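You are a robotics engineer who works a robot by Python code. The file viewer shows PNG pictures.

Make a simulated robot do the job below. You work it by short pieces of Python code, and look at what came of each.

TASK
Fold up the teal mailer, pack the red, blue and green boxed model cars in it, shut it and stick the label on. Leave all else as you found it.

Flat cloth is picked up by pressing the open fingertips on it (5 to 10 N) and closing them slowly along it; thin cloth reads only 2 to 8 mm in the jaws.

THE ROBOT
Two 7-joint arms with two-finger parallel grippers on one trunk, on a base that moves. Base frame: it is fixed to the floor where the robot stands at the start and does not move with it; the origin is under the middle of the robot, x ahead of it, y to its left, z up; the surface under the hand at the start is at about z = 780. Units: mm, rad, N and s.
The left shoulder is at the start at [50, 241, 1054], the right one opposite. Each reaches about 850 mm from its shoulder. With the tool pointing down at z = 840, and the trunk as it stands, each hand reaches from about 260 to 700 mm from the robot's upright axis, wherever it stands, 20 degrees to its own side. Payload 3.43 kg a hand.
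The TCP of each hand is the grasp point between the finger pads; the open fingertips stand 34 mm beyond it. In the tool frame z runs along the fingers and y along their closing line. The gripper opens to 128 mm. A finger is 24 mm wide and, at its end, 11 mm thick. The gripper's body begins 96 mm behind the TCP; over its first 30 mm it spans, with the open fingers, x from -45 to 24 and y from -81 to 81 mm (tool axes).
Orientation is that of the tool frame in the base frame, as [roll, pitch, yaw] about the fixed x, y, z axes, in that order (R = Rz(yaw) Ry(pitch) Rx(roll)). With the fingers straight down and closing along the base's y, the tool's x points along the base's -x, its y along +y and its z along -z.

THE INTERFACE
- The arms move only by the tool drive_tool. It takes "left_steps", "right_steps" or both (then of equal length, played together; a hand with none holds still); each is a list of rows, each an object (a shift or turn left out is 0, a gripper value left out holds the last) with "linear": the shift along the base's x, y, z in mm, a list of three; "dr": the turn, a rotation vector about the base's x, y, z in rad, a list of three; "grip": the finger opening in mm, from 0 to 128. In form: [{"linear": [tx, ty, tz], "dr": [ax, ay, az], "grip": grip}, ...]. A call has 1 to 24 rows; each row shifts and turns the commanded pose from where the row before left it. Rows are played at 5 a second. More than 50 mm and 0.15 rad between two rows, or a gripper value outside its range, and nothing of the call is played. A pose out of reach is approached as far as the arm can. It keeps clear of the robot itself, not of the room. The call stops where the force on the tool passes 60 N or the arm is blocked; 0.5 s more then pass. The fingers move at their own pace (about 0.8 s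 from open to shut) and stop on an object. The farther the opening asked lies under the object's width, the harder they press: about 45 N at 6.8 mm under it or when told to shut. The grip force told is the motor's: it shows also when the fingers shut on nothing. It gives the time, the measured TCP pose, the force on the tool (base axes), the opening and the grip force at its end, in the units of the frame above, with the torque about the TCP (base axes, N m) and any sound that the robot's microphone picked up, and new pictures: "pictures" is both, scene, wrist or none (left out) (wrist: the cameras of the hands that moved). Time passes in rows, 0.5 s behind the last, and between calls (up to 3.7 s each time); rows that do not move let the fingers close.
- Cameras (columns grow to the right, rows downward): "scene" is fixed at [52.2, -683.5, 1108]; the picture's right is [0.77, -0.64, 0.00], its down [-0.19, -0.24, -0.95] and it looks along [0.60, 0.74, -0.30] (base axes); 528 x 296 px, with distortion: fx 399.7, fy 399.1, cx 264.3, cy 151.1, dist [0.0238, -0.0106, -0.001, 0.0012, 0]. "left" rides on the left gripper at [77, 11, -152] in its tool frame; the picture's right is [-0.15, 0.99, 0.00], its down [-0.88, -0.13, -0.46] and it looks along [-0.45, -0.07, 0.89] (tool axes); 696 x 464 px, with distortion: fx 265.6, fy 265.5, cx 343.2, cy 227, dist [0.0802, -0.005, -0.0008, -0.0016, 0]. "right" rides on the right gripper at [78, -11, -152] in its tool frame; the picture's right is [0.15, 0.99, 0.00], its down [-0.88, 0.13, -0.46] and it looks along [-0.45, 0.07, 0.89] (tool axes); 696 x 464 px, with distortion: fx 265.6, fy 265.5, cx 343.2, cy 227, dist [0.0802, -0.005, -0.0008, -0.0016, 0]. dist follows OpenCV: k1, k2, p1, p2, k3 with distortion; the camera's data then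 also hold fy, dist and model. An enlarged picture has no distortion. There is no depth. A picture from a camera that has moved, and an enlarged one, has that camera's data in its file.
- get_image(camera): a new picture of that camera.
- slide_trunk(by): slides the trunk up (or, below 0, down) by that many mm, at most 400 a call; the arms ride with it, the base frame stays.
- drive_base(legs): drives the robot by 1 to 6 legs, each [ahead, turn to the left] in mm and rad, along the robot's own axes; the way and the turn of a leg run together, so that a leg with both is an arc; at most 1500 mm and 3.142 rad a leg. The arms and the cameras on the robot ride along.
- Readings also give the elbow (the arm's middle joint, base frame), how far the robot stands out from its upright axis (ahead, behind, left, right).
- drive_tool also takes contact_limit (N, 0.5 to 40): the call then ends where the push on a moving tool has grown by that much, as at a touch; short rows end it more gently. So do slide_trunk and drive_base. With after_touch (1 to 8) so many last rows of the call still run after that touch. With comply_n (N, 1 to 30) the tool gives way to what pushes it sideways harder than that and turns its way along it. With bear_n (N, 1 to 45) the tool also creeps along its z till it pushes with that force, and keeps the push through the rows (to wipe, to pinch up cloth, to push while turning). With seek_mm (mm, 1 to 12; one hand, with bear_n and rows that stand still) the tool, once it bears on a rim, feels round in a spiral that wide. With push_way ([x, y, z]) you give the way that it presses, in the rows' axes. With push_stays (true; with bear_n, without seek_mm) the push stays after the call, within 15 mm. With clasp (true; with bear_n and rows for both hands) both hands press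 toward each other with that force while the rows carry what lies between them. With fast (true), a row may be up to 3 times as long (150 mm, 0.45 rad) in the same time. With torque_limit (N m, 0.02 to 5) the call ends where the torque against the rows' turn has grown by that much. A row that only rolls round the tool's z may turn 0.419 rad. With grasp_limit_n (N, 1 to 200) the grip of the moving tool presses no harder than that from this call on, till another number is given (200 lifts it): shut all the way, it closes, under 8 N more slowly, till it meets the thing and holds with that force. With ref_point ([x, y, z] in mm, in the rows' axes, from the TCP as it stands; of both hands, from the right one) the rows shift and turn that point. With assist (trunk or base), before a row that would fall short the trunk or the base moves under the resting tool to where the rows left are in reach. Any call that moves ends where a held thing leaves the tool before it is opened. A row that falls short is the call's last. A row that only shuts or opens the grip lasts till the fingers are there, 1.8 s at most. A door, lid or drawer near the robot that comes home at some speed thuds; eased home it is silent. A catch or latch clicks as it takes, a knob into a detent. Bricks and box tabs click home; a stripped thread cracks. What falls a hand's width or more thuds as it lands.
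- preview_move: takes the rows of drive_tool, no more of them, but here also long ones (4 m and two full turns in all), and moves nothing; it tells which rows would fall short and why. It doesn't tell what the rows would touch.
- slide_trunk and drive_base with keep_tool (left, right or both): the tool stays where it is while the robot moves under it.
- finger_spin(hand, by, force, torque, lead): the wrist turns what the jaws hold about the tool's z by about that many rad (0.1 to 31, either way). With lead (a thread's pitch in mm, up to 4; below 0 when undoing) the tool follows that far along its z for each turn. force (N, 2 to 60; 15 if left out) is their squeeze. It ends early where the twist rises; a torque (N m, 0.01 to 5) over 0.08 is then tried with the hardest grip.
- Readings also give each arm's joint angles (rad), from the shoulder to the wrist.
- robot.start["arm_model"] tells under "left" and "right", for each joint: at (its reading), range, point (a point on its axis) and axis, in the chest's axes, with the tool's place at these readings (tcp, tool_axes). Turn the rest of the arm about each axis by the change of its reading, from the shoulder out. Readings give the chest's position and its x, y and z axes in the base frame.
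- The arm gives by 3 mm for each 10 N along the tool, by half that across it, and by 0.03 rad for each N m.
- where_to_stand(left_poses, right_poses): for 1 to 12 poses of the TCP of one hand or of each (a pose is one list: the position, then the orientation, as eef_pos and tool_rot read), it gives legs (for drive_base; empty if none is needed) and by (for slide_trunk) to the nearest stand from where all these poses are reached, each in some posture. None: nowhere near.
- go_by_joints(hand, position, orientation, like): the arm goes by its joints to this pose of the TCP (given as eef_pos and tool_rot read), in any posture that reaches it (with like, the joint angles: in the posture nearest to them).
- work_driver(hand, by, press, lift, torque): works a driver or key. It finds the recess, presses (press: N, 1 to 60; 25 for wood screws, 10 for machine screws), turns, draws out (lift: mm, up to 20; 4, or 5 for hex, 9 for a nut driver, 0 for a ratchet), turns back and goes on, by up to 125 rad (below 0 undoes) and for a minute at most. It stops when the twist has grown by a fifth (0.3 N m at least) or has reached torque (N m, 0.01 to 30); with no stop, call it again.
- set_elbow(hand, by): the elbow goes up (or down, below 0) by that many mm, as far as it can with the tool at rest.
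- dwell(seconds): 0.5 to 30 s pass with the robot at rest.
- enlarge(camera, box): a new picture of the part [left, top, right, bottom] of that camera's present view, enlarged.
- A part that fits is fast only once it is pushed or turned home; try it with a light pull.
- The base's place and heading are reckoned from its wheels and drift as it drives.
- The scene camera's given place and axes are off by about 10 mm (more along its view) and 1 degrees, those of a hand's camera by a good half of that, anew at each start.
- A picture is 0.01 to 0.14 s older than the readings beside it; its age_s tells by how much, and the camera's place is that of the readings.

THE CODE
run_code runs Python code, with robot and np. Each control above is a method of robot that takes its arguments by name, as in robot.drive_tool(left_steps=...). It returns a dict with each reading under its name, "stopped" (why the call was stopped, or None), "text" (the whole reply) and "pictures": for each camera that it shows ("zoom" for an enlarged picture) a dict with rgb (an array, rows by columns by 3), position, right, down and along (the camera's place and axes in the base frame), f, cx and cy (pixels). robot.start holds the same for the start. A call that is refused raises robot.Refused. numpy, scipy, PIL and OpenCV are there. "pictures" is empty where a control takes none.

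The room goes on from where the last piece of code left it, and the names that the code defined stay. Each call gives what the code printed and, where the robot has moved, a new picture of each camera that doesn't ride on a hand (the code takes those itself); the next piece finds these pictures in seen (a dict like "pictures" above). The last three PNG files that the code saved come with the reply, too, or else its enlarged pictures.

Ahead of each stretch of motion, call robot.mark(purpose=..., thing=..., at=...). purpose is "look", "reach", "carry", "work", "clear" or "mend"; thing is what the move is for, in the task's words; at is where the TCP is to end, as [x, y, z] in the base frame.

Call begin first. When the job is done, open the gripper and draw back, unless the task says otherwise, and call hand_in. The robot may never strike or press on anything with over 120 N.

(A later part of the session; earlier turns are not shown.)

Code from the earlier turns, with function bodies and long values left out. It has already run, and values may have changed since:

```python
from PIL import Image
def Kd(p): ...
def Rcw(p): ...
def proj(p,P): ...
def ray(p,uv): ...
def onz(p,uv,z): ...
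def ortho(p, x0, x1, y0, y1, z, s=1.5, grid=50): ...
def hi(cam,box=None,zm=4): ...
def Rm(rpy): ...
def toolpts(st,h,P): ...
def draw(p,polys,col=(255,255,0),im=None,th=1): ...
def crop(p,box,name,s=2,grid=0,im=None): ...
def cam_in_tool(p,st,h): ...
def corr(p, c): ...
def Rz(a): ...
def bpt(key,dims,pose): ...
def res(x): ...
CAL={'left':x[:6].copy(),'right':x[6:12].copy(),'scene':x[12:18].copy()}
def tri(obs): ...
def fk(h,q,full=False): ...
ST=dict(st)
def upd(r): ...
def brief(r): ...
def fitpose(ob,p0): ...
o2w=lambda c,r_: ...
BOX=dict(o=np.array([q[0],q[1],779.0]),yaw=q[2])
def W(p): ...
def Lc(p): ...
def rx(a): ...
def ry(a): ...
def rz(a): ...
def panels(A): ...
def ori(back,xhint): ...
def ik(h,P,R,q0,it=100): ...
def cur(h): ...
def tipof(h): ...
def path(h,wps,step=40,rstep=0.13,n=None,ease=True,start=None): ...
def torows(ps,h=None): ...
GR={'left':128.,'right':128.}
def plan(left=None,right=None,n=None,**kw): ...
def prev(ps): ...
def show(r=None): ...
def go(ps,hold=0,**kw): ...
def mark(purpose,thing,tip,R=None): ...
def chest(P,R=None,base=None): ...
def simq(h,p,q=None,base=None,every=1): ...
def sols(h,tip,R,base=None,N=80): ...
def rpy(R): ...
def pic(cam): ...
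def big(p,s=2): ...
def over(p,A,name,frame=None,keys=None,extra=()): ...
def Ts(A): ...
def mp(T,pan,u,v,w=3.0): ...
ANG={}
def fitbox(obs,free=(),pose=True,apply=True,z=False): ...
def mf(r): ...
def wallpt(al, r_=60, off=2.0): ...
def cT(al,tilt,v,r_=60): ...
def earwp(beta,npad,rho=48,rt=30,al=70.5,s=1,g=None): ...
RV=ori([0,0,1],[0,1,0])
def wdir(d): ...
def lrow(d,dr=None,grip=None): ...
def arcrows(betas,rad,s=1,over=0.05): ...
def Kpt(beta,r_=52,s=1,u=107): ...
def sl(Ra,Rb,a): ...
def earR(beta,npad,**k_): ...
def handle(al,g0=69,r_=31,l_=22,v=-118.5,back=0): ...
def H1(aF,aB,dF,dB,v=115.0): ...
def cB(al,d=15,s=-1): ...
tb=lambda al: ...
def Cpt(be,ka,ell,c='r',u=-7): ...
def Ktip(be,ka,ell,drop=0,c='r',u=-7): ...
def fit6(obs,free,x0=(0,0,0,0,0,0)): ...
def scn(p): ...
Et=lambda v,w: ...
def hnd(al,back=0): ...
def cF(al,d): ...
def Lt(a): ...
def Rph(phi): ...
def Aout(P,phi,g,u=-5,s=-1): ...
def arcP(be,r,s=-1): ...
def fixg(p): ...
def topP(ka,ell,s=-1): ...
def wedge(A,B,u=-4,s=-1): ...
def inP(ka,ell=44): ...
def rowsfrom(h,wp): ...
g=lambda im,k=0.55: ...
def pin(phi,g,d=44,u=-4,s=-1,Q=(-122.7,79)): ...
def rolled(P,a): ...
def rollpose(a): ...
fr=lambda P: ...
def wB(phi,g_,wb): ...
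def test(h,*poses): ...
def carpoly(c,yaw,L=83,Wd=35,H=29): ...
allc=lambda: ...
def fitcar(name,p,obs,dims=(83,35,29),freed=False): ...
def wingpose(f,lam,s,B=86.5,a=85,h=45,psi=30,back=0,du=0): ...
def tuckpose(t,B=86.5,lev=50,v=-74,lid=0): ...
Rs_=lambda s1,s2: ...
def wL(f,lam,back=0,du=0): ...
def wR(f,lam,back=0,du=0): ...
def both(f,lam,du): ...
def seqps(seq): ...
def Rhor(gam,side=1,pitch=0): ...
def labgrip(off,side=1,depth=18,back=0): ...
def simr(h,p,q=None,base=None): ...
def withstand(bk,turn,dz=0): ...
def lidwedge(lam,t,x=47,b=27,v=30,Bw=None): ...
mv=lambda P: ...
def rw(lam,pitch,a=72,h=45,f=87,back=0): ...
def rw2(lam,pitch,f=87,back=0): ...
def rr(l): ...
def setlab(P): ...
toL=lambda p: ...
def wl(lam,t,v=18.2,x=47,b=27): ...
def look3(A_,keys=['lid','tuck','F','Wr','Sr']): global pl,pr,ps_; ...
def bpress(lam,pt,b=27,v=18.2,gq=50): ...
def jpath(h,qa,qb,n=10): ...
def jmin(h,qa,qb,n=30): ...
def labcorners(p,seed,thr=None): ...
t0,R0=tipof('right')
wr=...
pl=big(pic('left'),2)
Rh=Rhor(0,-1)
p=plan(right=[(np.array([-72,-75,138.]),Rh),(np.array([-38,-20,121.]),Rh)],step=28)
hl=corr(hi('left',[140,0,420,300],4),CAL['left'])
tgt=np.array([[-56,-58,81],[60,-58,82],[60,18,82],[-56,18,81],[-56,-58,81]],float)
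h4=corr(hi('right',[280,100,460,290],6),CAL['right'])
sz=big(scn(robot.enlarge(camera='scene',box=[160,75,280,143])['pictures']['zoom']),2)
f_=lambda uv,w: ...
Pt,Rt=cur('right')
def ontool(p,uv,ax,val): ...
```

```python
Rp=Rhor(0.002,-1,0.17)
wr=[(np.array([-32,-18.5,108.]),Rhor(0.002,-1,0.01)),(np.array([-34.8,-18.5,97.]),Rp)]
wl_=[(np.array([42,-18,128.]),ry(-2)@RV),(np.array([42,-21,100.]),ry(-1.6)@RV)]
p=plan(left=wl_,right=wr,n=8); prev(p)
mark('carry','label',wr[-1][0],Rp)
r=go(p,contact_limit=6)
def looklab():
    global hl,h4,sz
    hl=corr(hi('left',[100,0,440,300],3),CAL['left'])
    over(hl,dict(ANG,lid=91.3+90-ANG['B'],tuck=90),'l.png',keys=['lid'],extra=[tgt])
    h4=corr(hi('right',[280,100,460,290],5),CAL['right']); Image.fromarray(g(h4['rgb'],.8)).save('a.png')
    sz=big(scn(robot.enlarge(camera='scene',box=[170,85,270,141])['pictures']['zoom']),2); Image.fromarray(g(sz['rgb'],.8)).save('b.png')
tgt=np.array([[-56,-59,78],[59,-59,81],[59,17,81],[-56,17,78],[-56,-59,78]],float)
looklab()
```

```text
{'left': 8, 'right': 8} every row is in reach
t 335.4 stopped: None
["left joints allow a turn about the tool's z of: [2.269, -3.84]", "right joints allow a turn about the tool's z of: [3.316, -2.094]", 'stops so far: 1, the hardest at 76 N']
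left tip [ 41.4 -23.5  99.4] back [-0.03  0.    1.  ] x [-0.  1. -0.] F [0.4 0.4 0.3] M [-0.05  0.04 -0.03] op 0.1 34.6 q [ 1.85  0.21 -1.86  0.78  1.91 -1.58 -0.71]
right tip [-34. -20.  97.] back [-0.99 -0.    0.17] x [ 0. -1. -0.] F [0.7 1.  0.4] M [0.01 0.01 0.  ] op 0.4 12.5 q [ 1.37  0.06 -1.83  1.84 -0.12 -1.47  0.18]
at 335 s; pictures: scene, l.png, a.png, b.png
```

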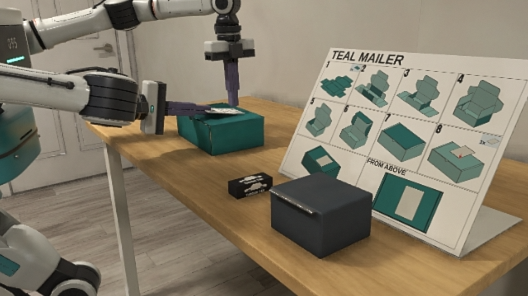

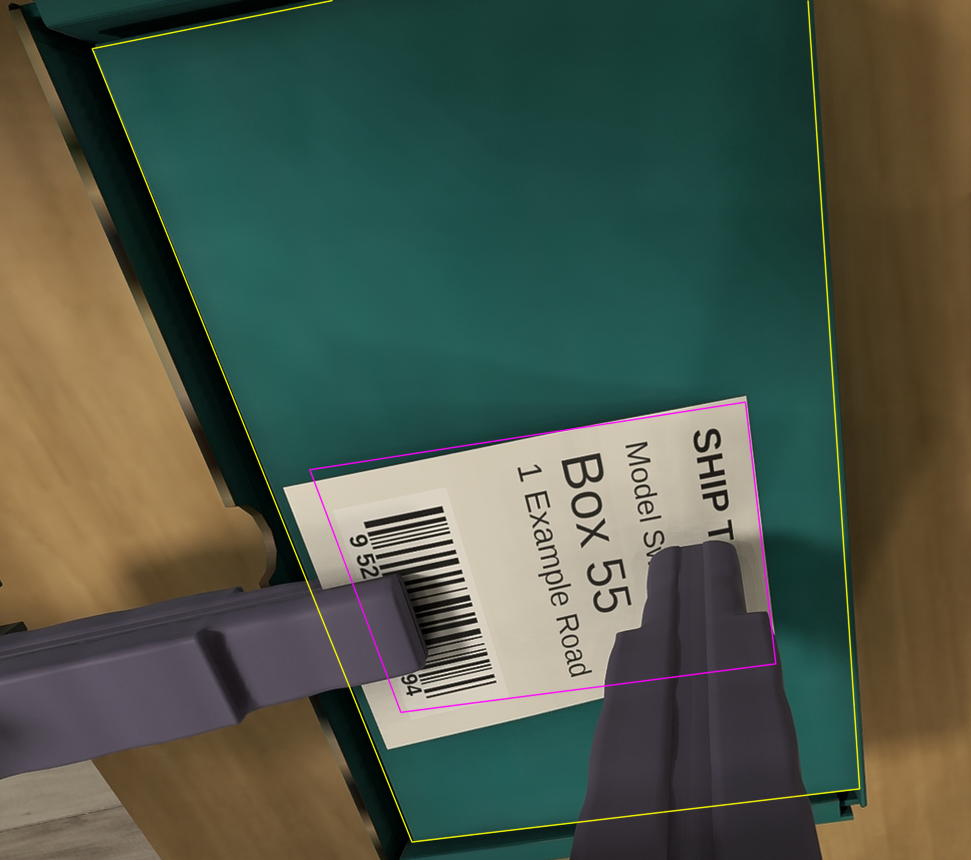

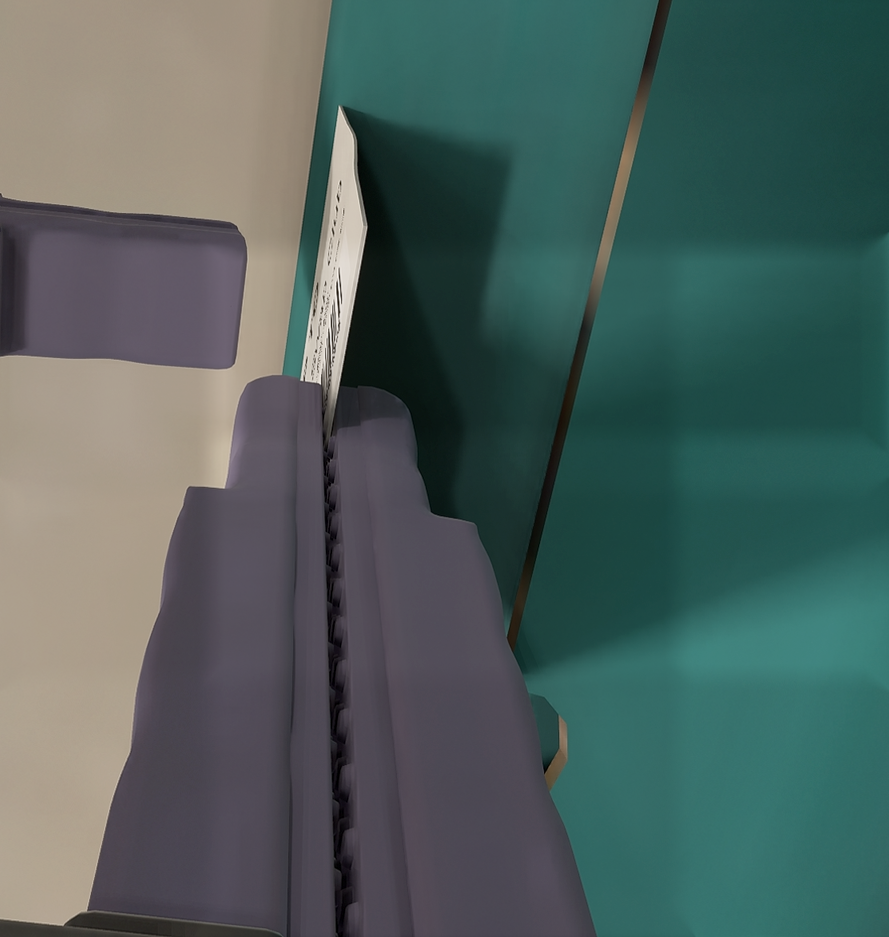

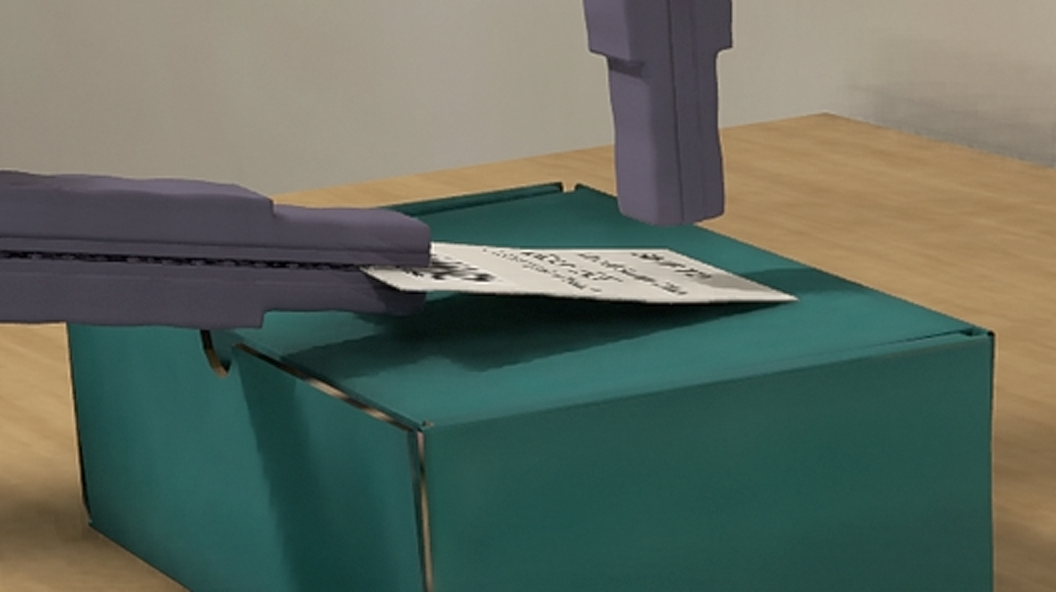

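```python
mark('work','label (press it on)',[41,-21,81],ry(-1.6)@RV)
r=upd(robot.drive_tool(left_steps=[lrow([0,1.3,-6]),lrow([0,1,-5]),lrow([0,0,-2]),{},{},{},{},{}],bear_n=9,push_stays=True)); show(r); mf(r)
looklab()
```

```text
t 337.1 stopped: None
["left joints allow a turn about the tool's z of: [2.269, -3.84]", 'stops so far: 1, the hardest at 76 N']
left tip [ 41.6 -19.5  80.9] back [-0.03  0.    1.  ] x [-0.01  1.   -0.  ] F [-0.9  0.9  9.2] M [0.08 0.01 0.  ] op 0.1 34.9 q [ 1.82  0.23 -1.86  0.82  1.88 -1.55 -0.69]
right tip [-33.9 -20.   96.9] back [-0.99 -0.    0.17] x [ 0. -1. -0.] F [ 1.6  0.1 -1.2] M [-0.04  0.04  0.04] op 0.4 12.8 q [ 1.37  0.06 -1.83  1.83 -0.12 -1.47  0.18]
{'left': array([-0.89,  0.68,  9.97]), 'right': array([ 1.92, -0.  , -0.41])}
at 337 s; pictures: scene, l.png, a.png, b.png
```

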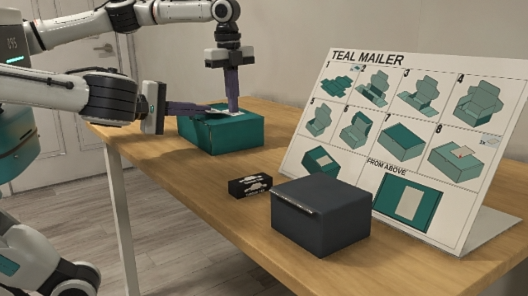

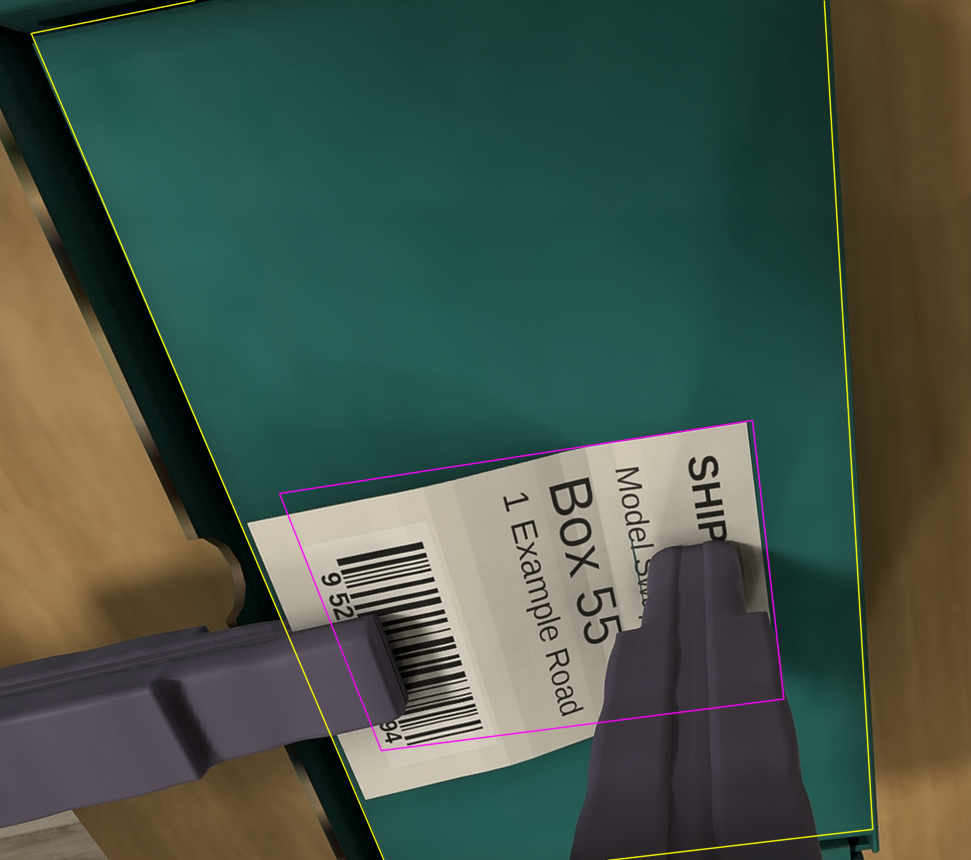

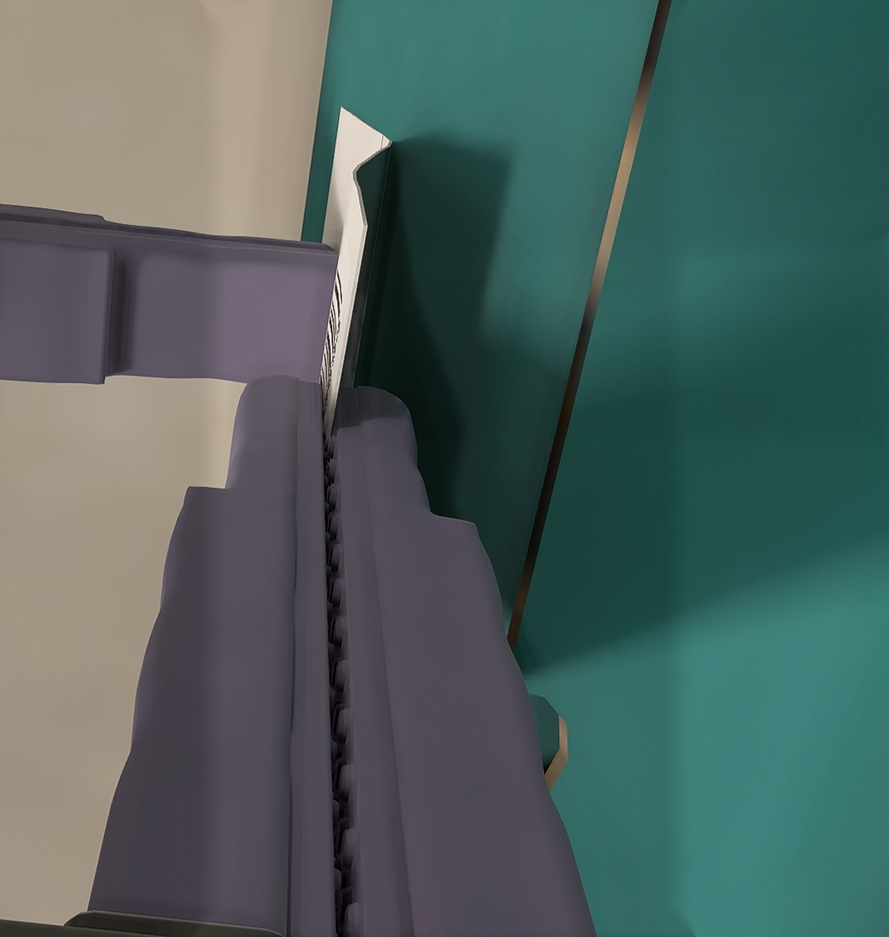

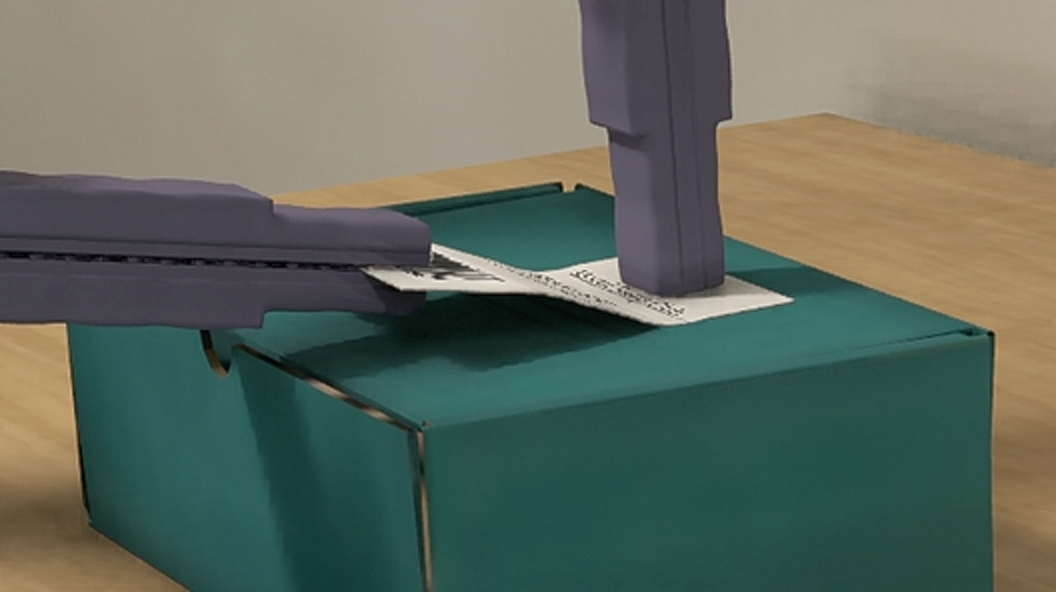

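```python
t0,R0=tipof('right'); bk=-R0[:,2]
fin=np.array([-165,-95,135.])
GR['right']=8
p=plan(right=[(t0+bk*35,R0,8),(t0+bk*70+[0,-8,0],R0,14),(fin,Rhor(0.1,-1,0.2),60)],step=24); p={h:fixg(v) for h,v in p.items()}; prev(p); print([round(a[2]) for a in p['right']])
mark('clear','label',fin,Rhor(0.1,-1,0.2))
r=upd(robot.drive_tool(right_steps=[{'grip':8}],grasp_limit_n=200)); show(r)
if ST['right_opening']>6: r=go(p)
hl=corr(hi('left',[100,0,440,300],3),CAL['left'])
over(hl,dict(ANG,lid=91.3+90-ANG['B'],tuck=90),'l.png',keys=['lid'],extra=[tgt])
sz=big(scn(robot.enlarge(camera='scene',box=[170,85,270,141])['pictures']['zoom']),2); Image.fromarray(g(sz['rgb'],.8)).save('b.png')
```

```text
{'right': 8} every row is in reach
[8, 8, 8, 12, 20, 31, 43, 54, 60]
t 337.9 stopped: None
["right joints allow a turn about the tool's z of: [3.316, -2.094]", 'stops so far: 1, the hardest at 76 N']
left tip [ 41.7 -19.4  80.9] back [-0.03  0.    1.  ] x [-0.01  1.   -0.  ] F [-0.7  0.1  8.2] M [ 0.1  -0.01 -0.01] op 0.1 34.7 q [ 1.82  0.23 -1.86  0.82  1.88 -1.55 -0.69]
right tip [-34.3 -20.   97.5] back [-0.99 -0.    0.17] x [ 0. -1. -0.] F [ 0.7 -0.4 -0.5] M [-0.   -0.03  0.01] op 8.4 0.1 q [ 1.37  0.06 -1.83  1.84 -0.12 -1.47  0.18]
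t 340.0 stopped: None
["right joints allow a turn about the tool's z of: [4.014, -2.793]", 'stops so far: 1, the hardest at 76 N']
left tip [ 40.2 -19.4  81.7] back [-0.03  0.    1.  ] x [-0.01  1.   -0.  ] F [-1.5  0.8  7.8] M [0.09 0.09 0.01] op 0.1 34.6 q [ 1.81  0.23 -1.86  0.82  1.88 -1.55 -0.69]
right tip [-163.8  -93.2  136. ] back [-0.98 -0.1   0.2 ] x [ 0.1  -0.99  0.01] F [-0.1  0.3  0.5] M [ 0.01 -0.03 -0.01] op 59.7 0.1 q [ 1.45  0.45 -1.88  2.48 -0.15 -1.62  0.14]
at 340 s; pictures: scene, l.png, b.png
```

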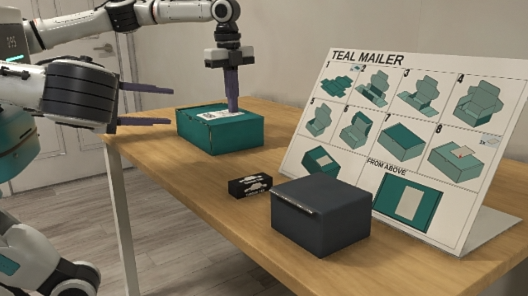

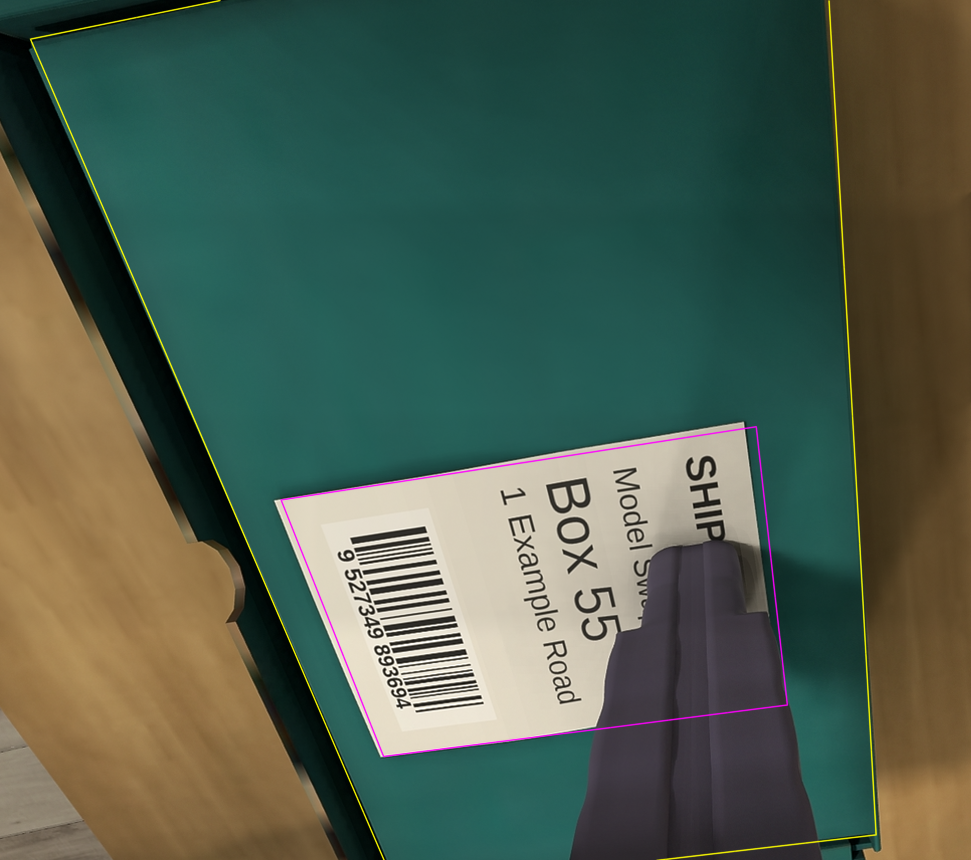

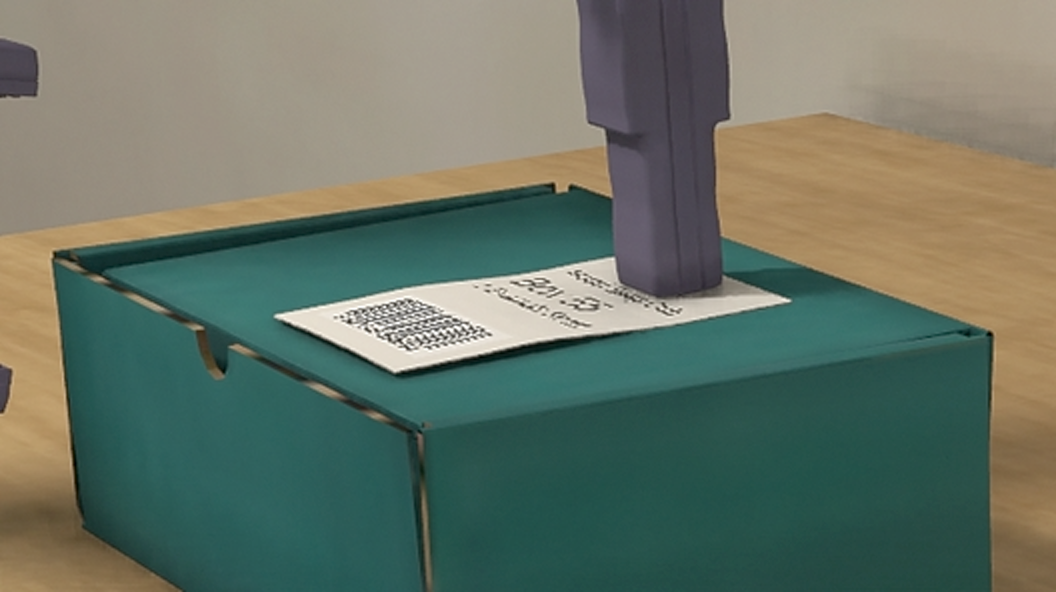

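```python
t0,R0=tipof('left')
wp=[(t0+[-8,-0.5,0.4],ry(-5)@RV),(t0+[-22,-1,0.3],ry(-6)@RV),(np.array([-37,-21,t0[2]-1.5]),ry(-6)@RV)]
p=plan(left=wp,step=8,rstep=0.03); prev(p)
mark('work','label (smooth it down)',wp[-1][0],wp[-1][1])
r=go(p,hold=2,bear_n=8); mf(r)
hl=corr(hi('left',[220,0,560,300],3),CAL['left'])
over(hl,dict(ANG,lid=91.3+90-ANG['B'],tuck=90),'l.png',keys=['lid'],extra=[tgt])
sz=big(scn(robot.enlarge(camera='scene',box=[170,85,270,141])['pictures']['zoom']),2); Image.fromarray(g(sz['rgb'],.8)).save('b.png')
h4=corr(hi('right',[330,160,460,330],6),CAL['right']); Image.fromarray(g(h4['rgb'],.8)).save('a.png')
```

```text
{'left': 13} every row is in reach
t 343.2 stopped: None
["left joints allow a turn about the tool's z of: [2.618, -3.491]", 'stops so far: 1, the hardest at 76 N']
left tip [-32.6 -22.5  81.3] back [-0.12 -0.    0.99] x [-0.  1.  0.] F [ 4.2 -0.7  9.9] M [-0.1  -0.14  0.05] op 0.1 34.8 q [ 1.91  0.41 -1.86  1.4   1.79 -1.45 -0.31]
right tip [-162.6  -94.2  135.7] back [-0.98 -0.1   0.2 ] x [ 0.1  -0.99  0.01] F [ 0.4 -0.7  0.1] M [-0.01  0.05  0.03] op 59.7 0.2 q [ 1.45  0.45 -1.88  2.48 -0.15 -1.62  0.14]
{'left': array([4.1 , 0.01, 9.84]), 'right': array([ 0.23, -0.14, -0.12])}
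at 343 s; pictures: scene, l.png, b.png, a.png
```

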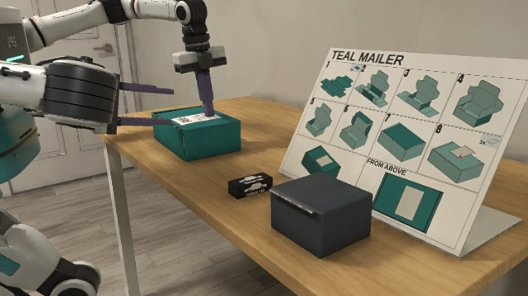

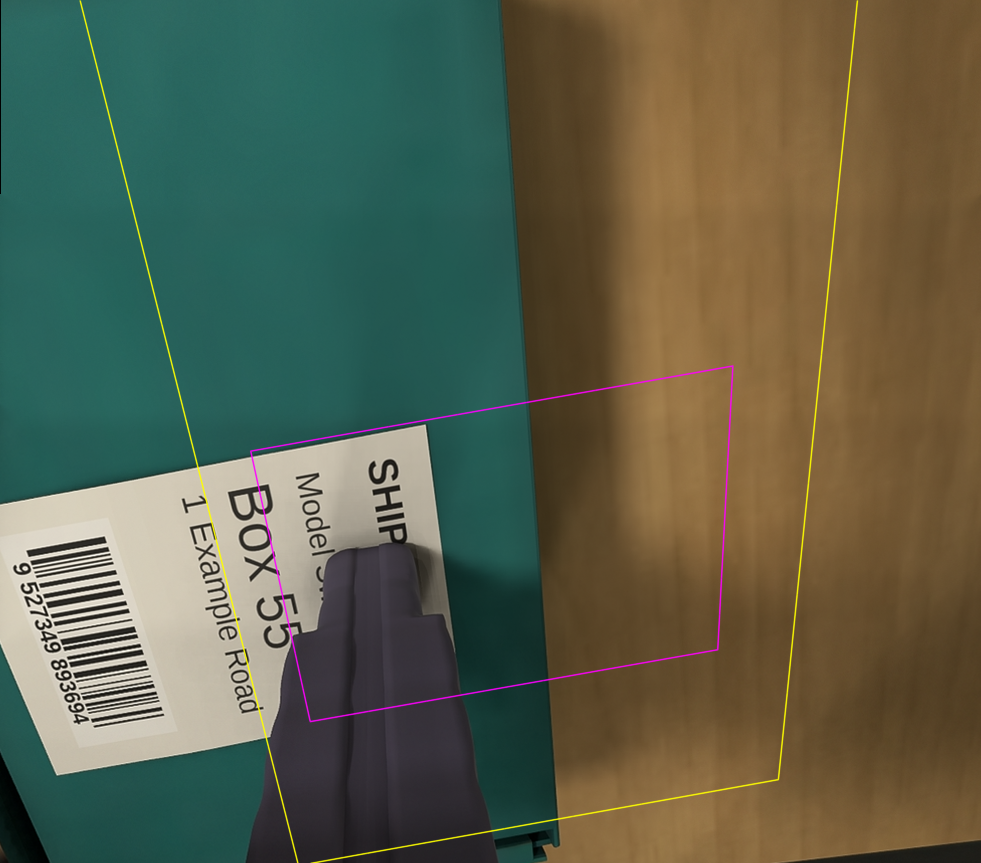

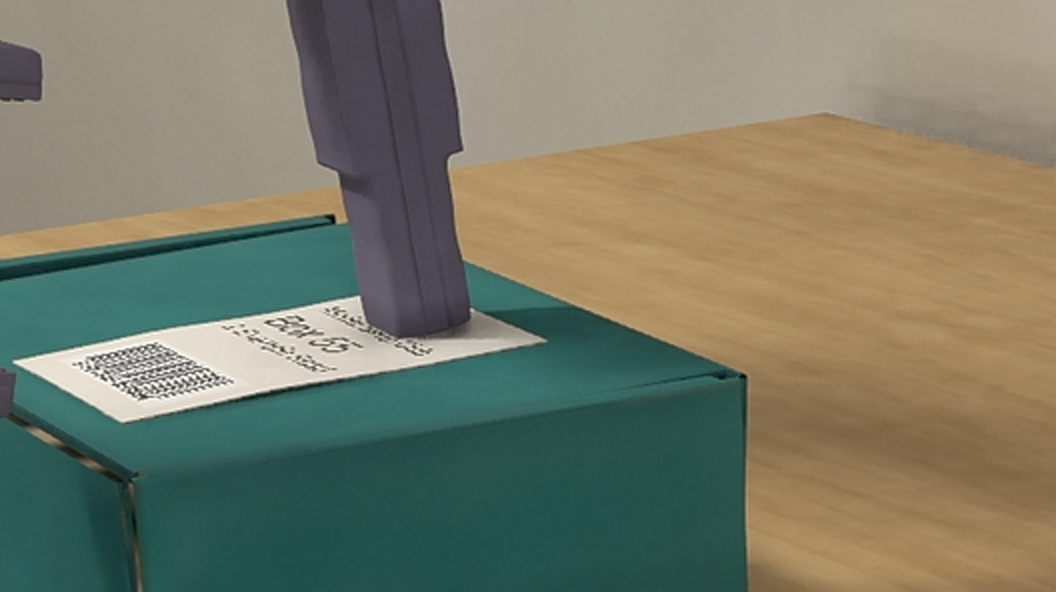

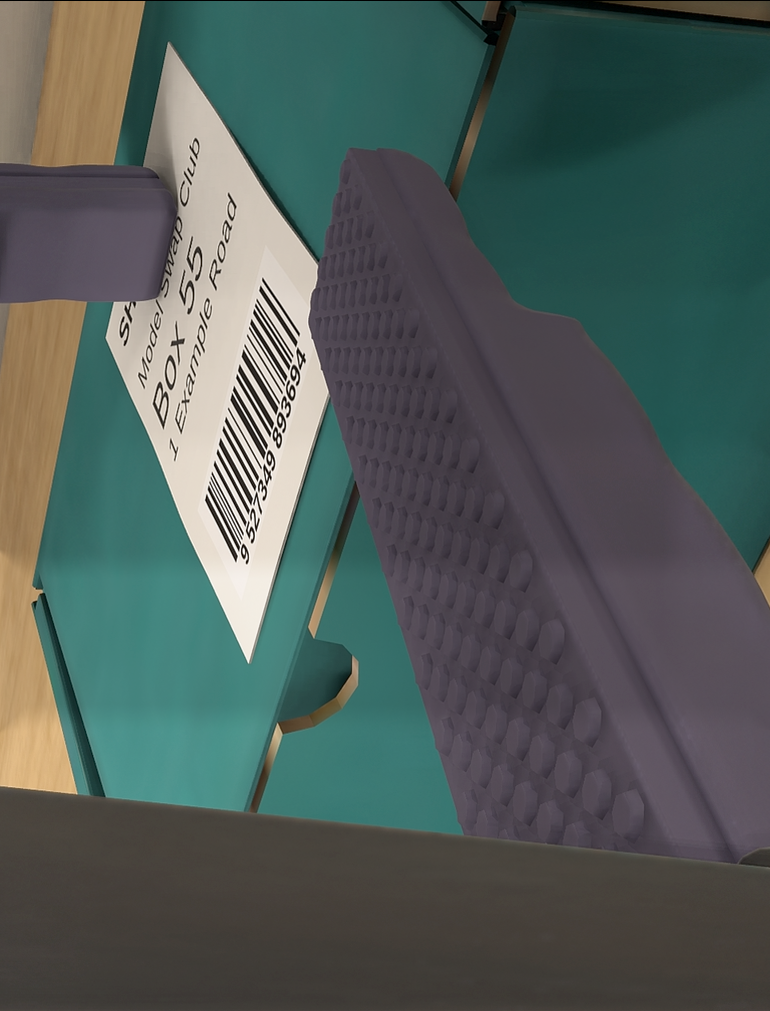

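```python
pl=big(pic('left'),2); Image.fromarray(pl['rgb']).save('l.png')
f_=lambda uv,w:Lc(onz(hl,np.array(uv,float),780+w)).round(1)
print('far-left',f_([[427,425]],81.5),'near-right',f_([[57,774]],80),'left edge',f_([[0,503]],80))
zz=big(scn(robot.enlarge(camera='scene',box=[80,70,300,194])['pictures']['zoom']),2); Image.fromarray(g(zz['rgb'],.8)).save('b.png')
```

```text
far-left [[-14.4  16.2  81.5]] near-right [[-126.4  -59.2   80. ]] left edge [[-115.    15.9   80. ]]
at 343 s; pictures: l.png, b.png
```

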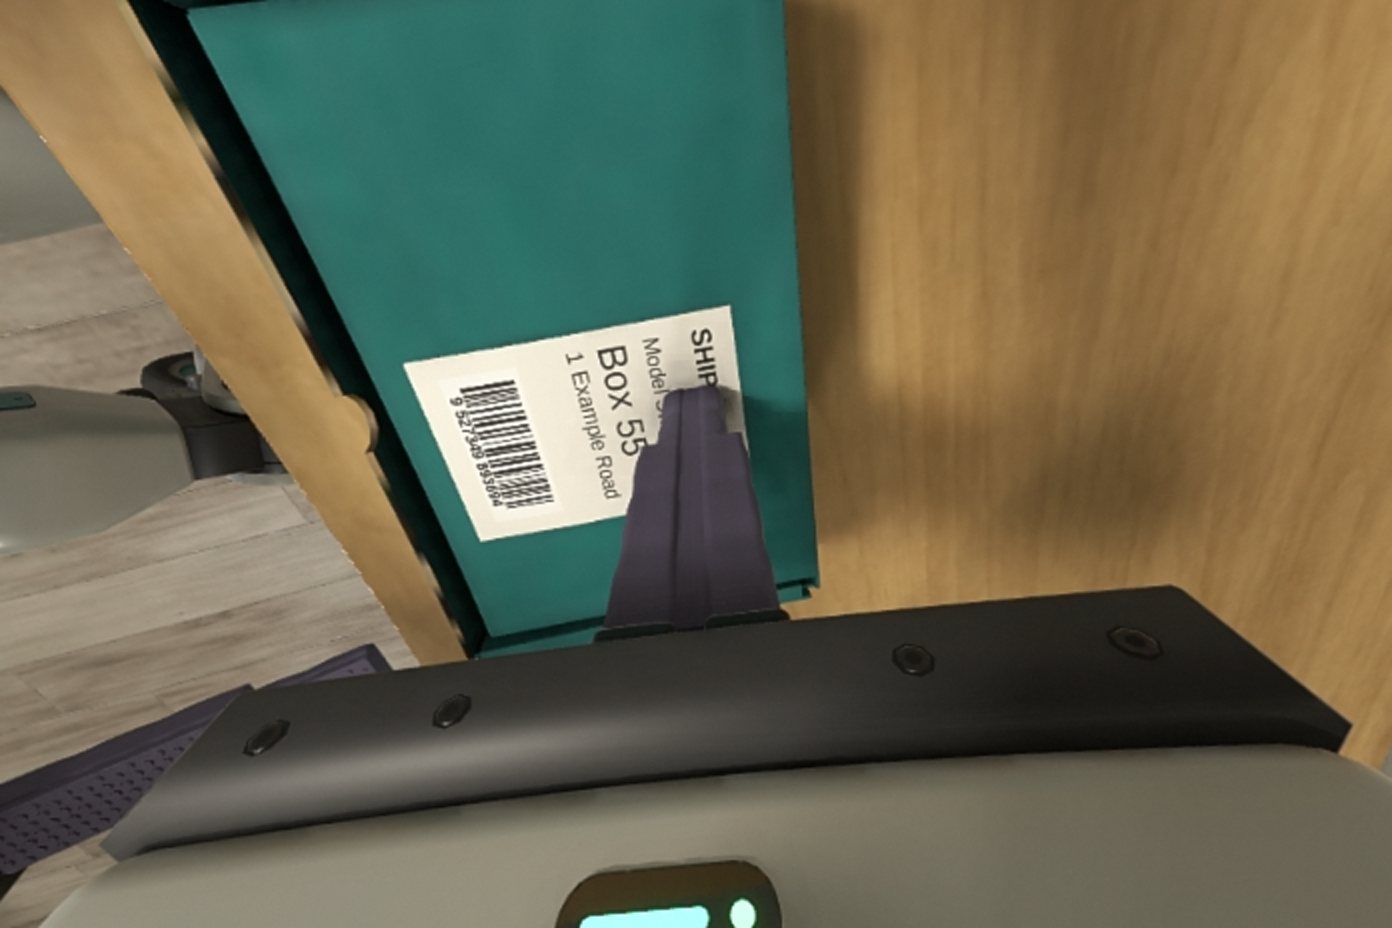

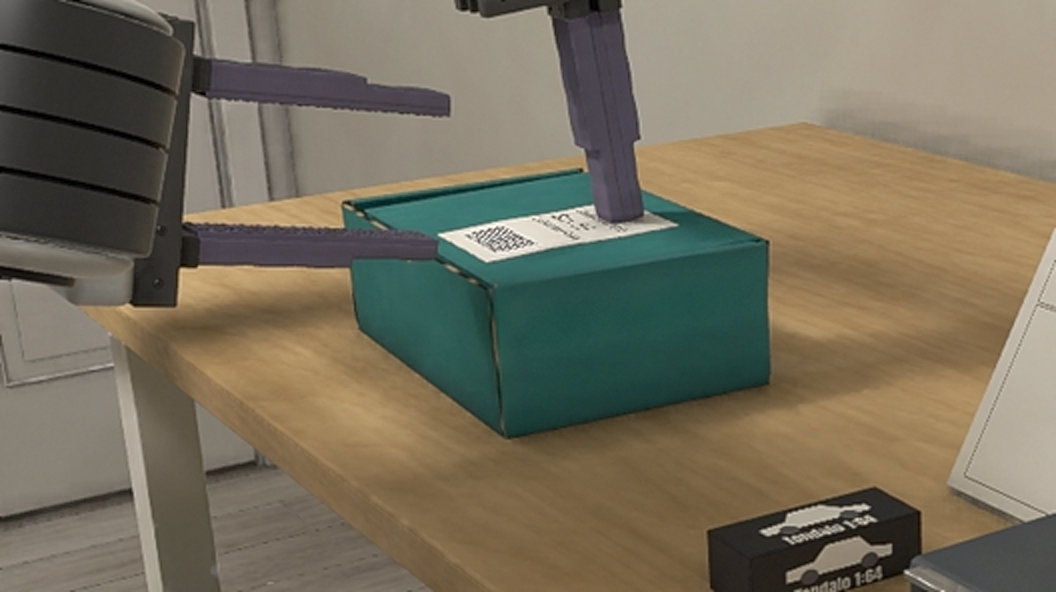

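```python
Rf=ry(-1.6)@RV
cmd=(np.array([-36.5,-21.5,79.0]),ry(-6)@RV)
p={'left':path('left',[(np.array([-35,-21.5,87.]),ry(-5)@RV),(np.array([-54,-21.5,92.]),ry(-3)@RV),(np.array([-71,-21.5,87.]),Rf)],n=4,start=cmd,ease=False)}
mark('work','label (press its middle down)',[-71,-21.5,80],Rf)
r=go(p)
t1=tipof('left')[0]
if abs(t1[0]+71)<8:
    r=upd(robot.drive_tool(left_steps=[lrow([0,0,-2]),{},{},{},{}],bear_n=10)); show(r); mf(r)
sz=big(scn(robot.enlarge(camera='scene',box=[150,90,250,146])['pictures']['zoom']),2); Image.fromarray(g(sz['rgb'],.8)).save('b.png')
h4=corr(hi('right',[330,160,460,330],6),CAL['right']); Image.fromarray(g(h4['rgb'],.8)).save('a.png')
```

```text
t 344.5 stopped: None
["left joints allow a turn about the tool's z of: [2.618, -3.491]", 'stops so far: 1, the hardest at 76 N']
left tip [-70.  -23.4  84.5] back [-0.03 -0.    1.  ] x [0. 1. 0.] F [ 0.2 -0.3  0.8] M [0.   0.03 0.04] op 0.1 35.2 q [ 1.9   0.43 -1.82  1.46  1.85 -1.5  -0.27]
right tip [-162.4  -94.1  135.7] back [-0.98 -0.1   0.2 ] x [ 0.1  -0.99  0.01] F [ 1.5 -1.1 -0.2] M [-0.01 -0.01 -0.02] op 59.7 0.1 q [ 1.45  0.45 -1.88  2.48 -0.15 -1.62  0.14]
t 345.6 stopped: None
["left joints allow a turn about the tool's z of: [2.618, -3.491]", 'stops so far: 1, the hardest at 76 N']
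left tip [-70.3 -23.9  79.5] back [-0.03  0.    1.  ] x [0. 1. 0.] F [-0.2  2.  11.2] M [ 0.    0.03 -0.04] op 0.1 34.7 q [ 1.89  0.43 -1.82  1.46  1.84 -1.49 -0.27]
right tip [-162.9  -93.9  135.7] back [-0.98 -0.1   0.2 ] x [ 0.1  -0.99  0.01] F [-0.5 -0.1  0.3] M [ 0.   -0.03 -0.01] op 59.7 0.0 q [ 1.45  0.45 -1.88  2.48 -0.15 -1.62  0.14]
{'left': array([-0.34,  1.85, 10.3 ]), 'right': array([ 0.3 , -0.1 ,  0.22])}
at 346 s; pictures: scene, b.png, a.png
```

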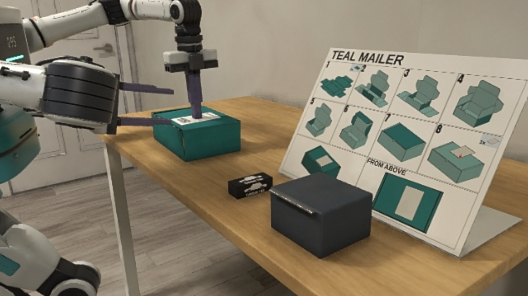

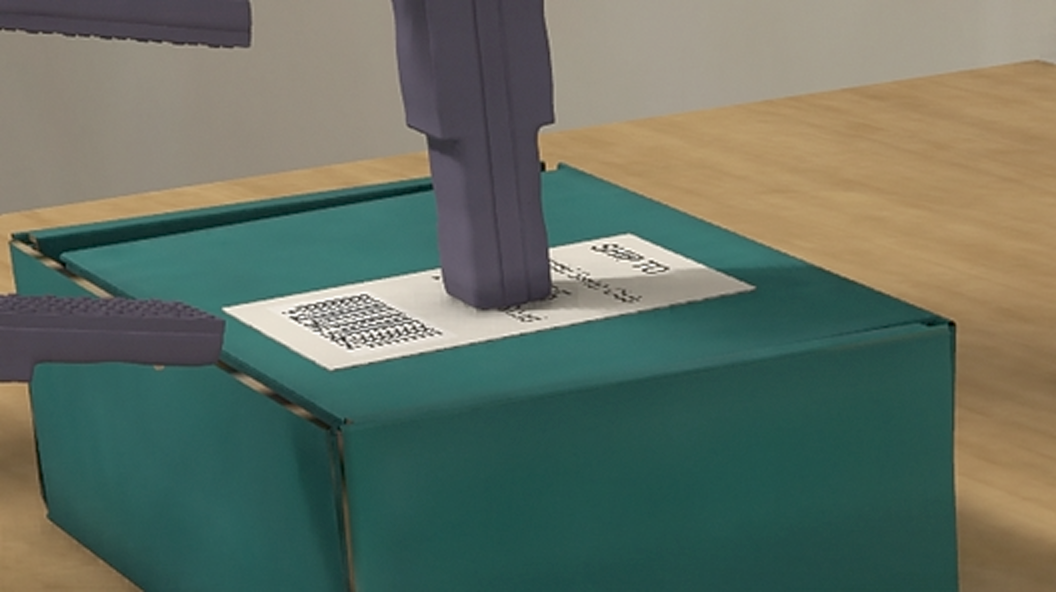

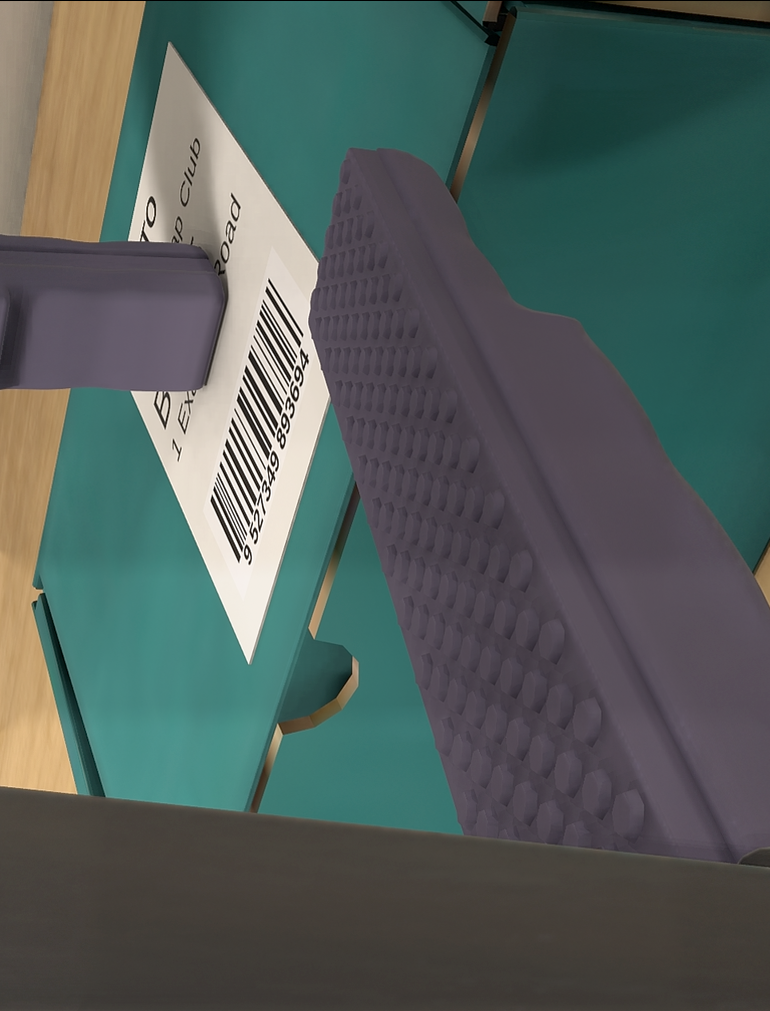

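```python
cmd=(np.array([-70.3,-24.5,76.5]),Rf)
p={'left':path('left',[(np.array([-72,-23.5,86.]),Rf),(np.array([-92,-22,91.]),Rf),(np.array([-110,-21,85.5]),Rf)],n=4,start=cmd,ease=False)}
mark('work','label (press its free end down)',[-110,-21,78.5],Rf)
r=go(p)
t1=tipof('left')[0]
if abs(t1[0]+110)<6:
    r=upd(robot.drive_tool(left_steps=[lrow([0,0,-2]),{},{},{},{}],bear_n=10)); show(r); mf(r)
sz=big(scn(robot.enlarge(camera='scene',box=[150,90,250,146])['pictures']['zoom']),2); Image.fromarray(g(sz['rgb'],.8)).save('b.png')
h4=corr(hi('right',[330,160,460,330],6),CAL['right']); Image.fromarray(g(h4['rgb'],.8)).save('a.png')
hl=corr(hi('left',[240,0,580,320],3),CAL['left']); Image.fromarray(hl['rgb']).save('l.png')
```

```text
t 346.8 stopped: None
["left joints allow a turn about the tool's z of: [2.793, -3.491]", 'stops so far: 1, the hardest at 76 N']
left tip [-108.5  -19.1   83. ] back [-0.03 -0.    1.  ] x [0.01 1.   0.  ] F [-0.   0.1  0.3] M [-0.02  0.01  0.02] op 0.1 34.9 q [ 1.92  0.47 -1.79  1.63  1.85 -1.49 -0.14]
right tip [-162.4  -94.1  135.6] back [-0.98 -0.1   0.2 ] x [ 0.1  -0.99  0.01] F [ 1.4 -0.3 -0.1] M [ 0.04  0.03 -0.04] op 59.7 0.0 q [ 1.45  0.45 -1.88  2.48 -0.15 -1.62  0.14]
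t 347.9 stopped: None
["left joints allow a turn about the tool's z of: [2.793, -3.491]", 'stops so far: 1, the hardest at 76 N']
left tip [-109.5  -18.6   78.6] back [-0.03 -0.    1.  ] x [0.01 1.   0.  ] F [-0.8  2.  10. ] M [ 0.02 -0.04 -0.03] op 0.1 35.0 q [ 1.91  0.47 -1.8   1.63  1.83 -1.49 -0.14]
right tip [-162.9  -93.9  135.6] back [-0.98 -0.1   0.2 ] x [ 0.1  -0.99  0.01] F [-0.2 -0.6  0.2] M [0.02 0.   0.01] op 59.7 0.0 q [ 1.45  0.45 -1.88  2.48 -0.15 -1.62  0.14]
{'left': array([-0.38,  1.66,  9.91]), 'right': array([-0.  , -0.21,  0.02])}
at 348 s; pictures: scene, b.png, a.png, l.png
```

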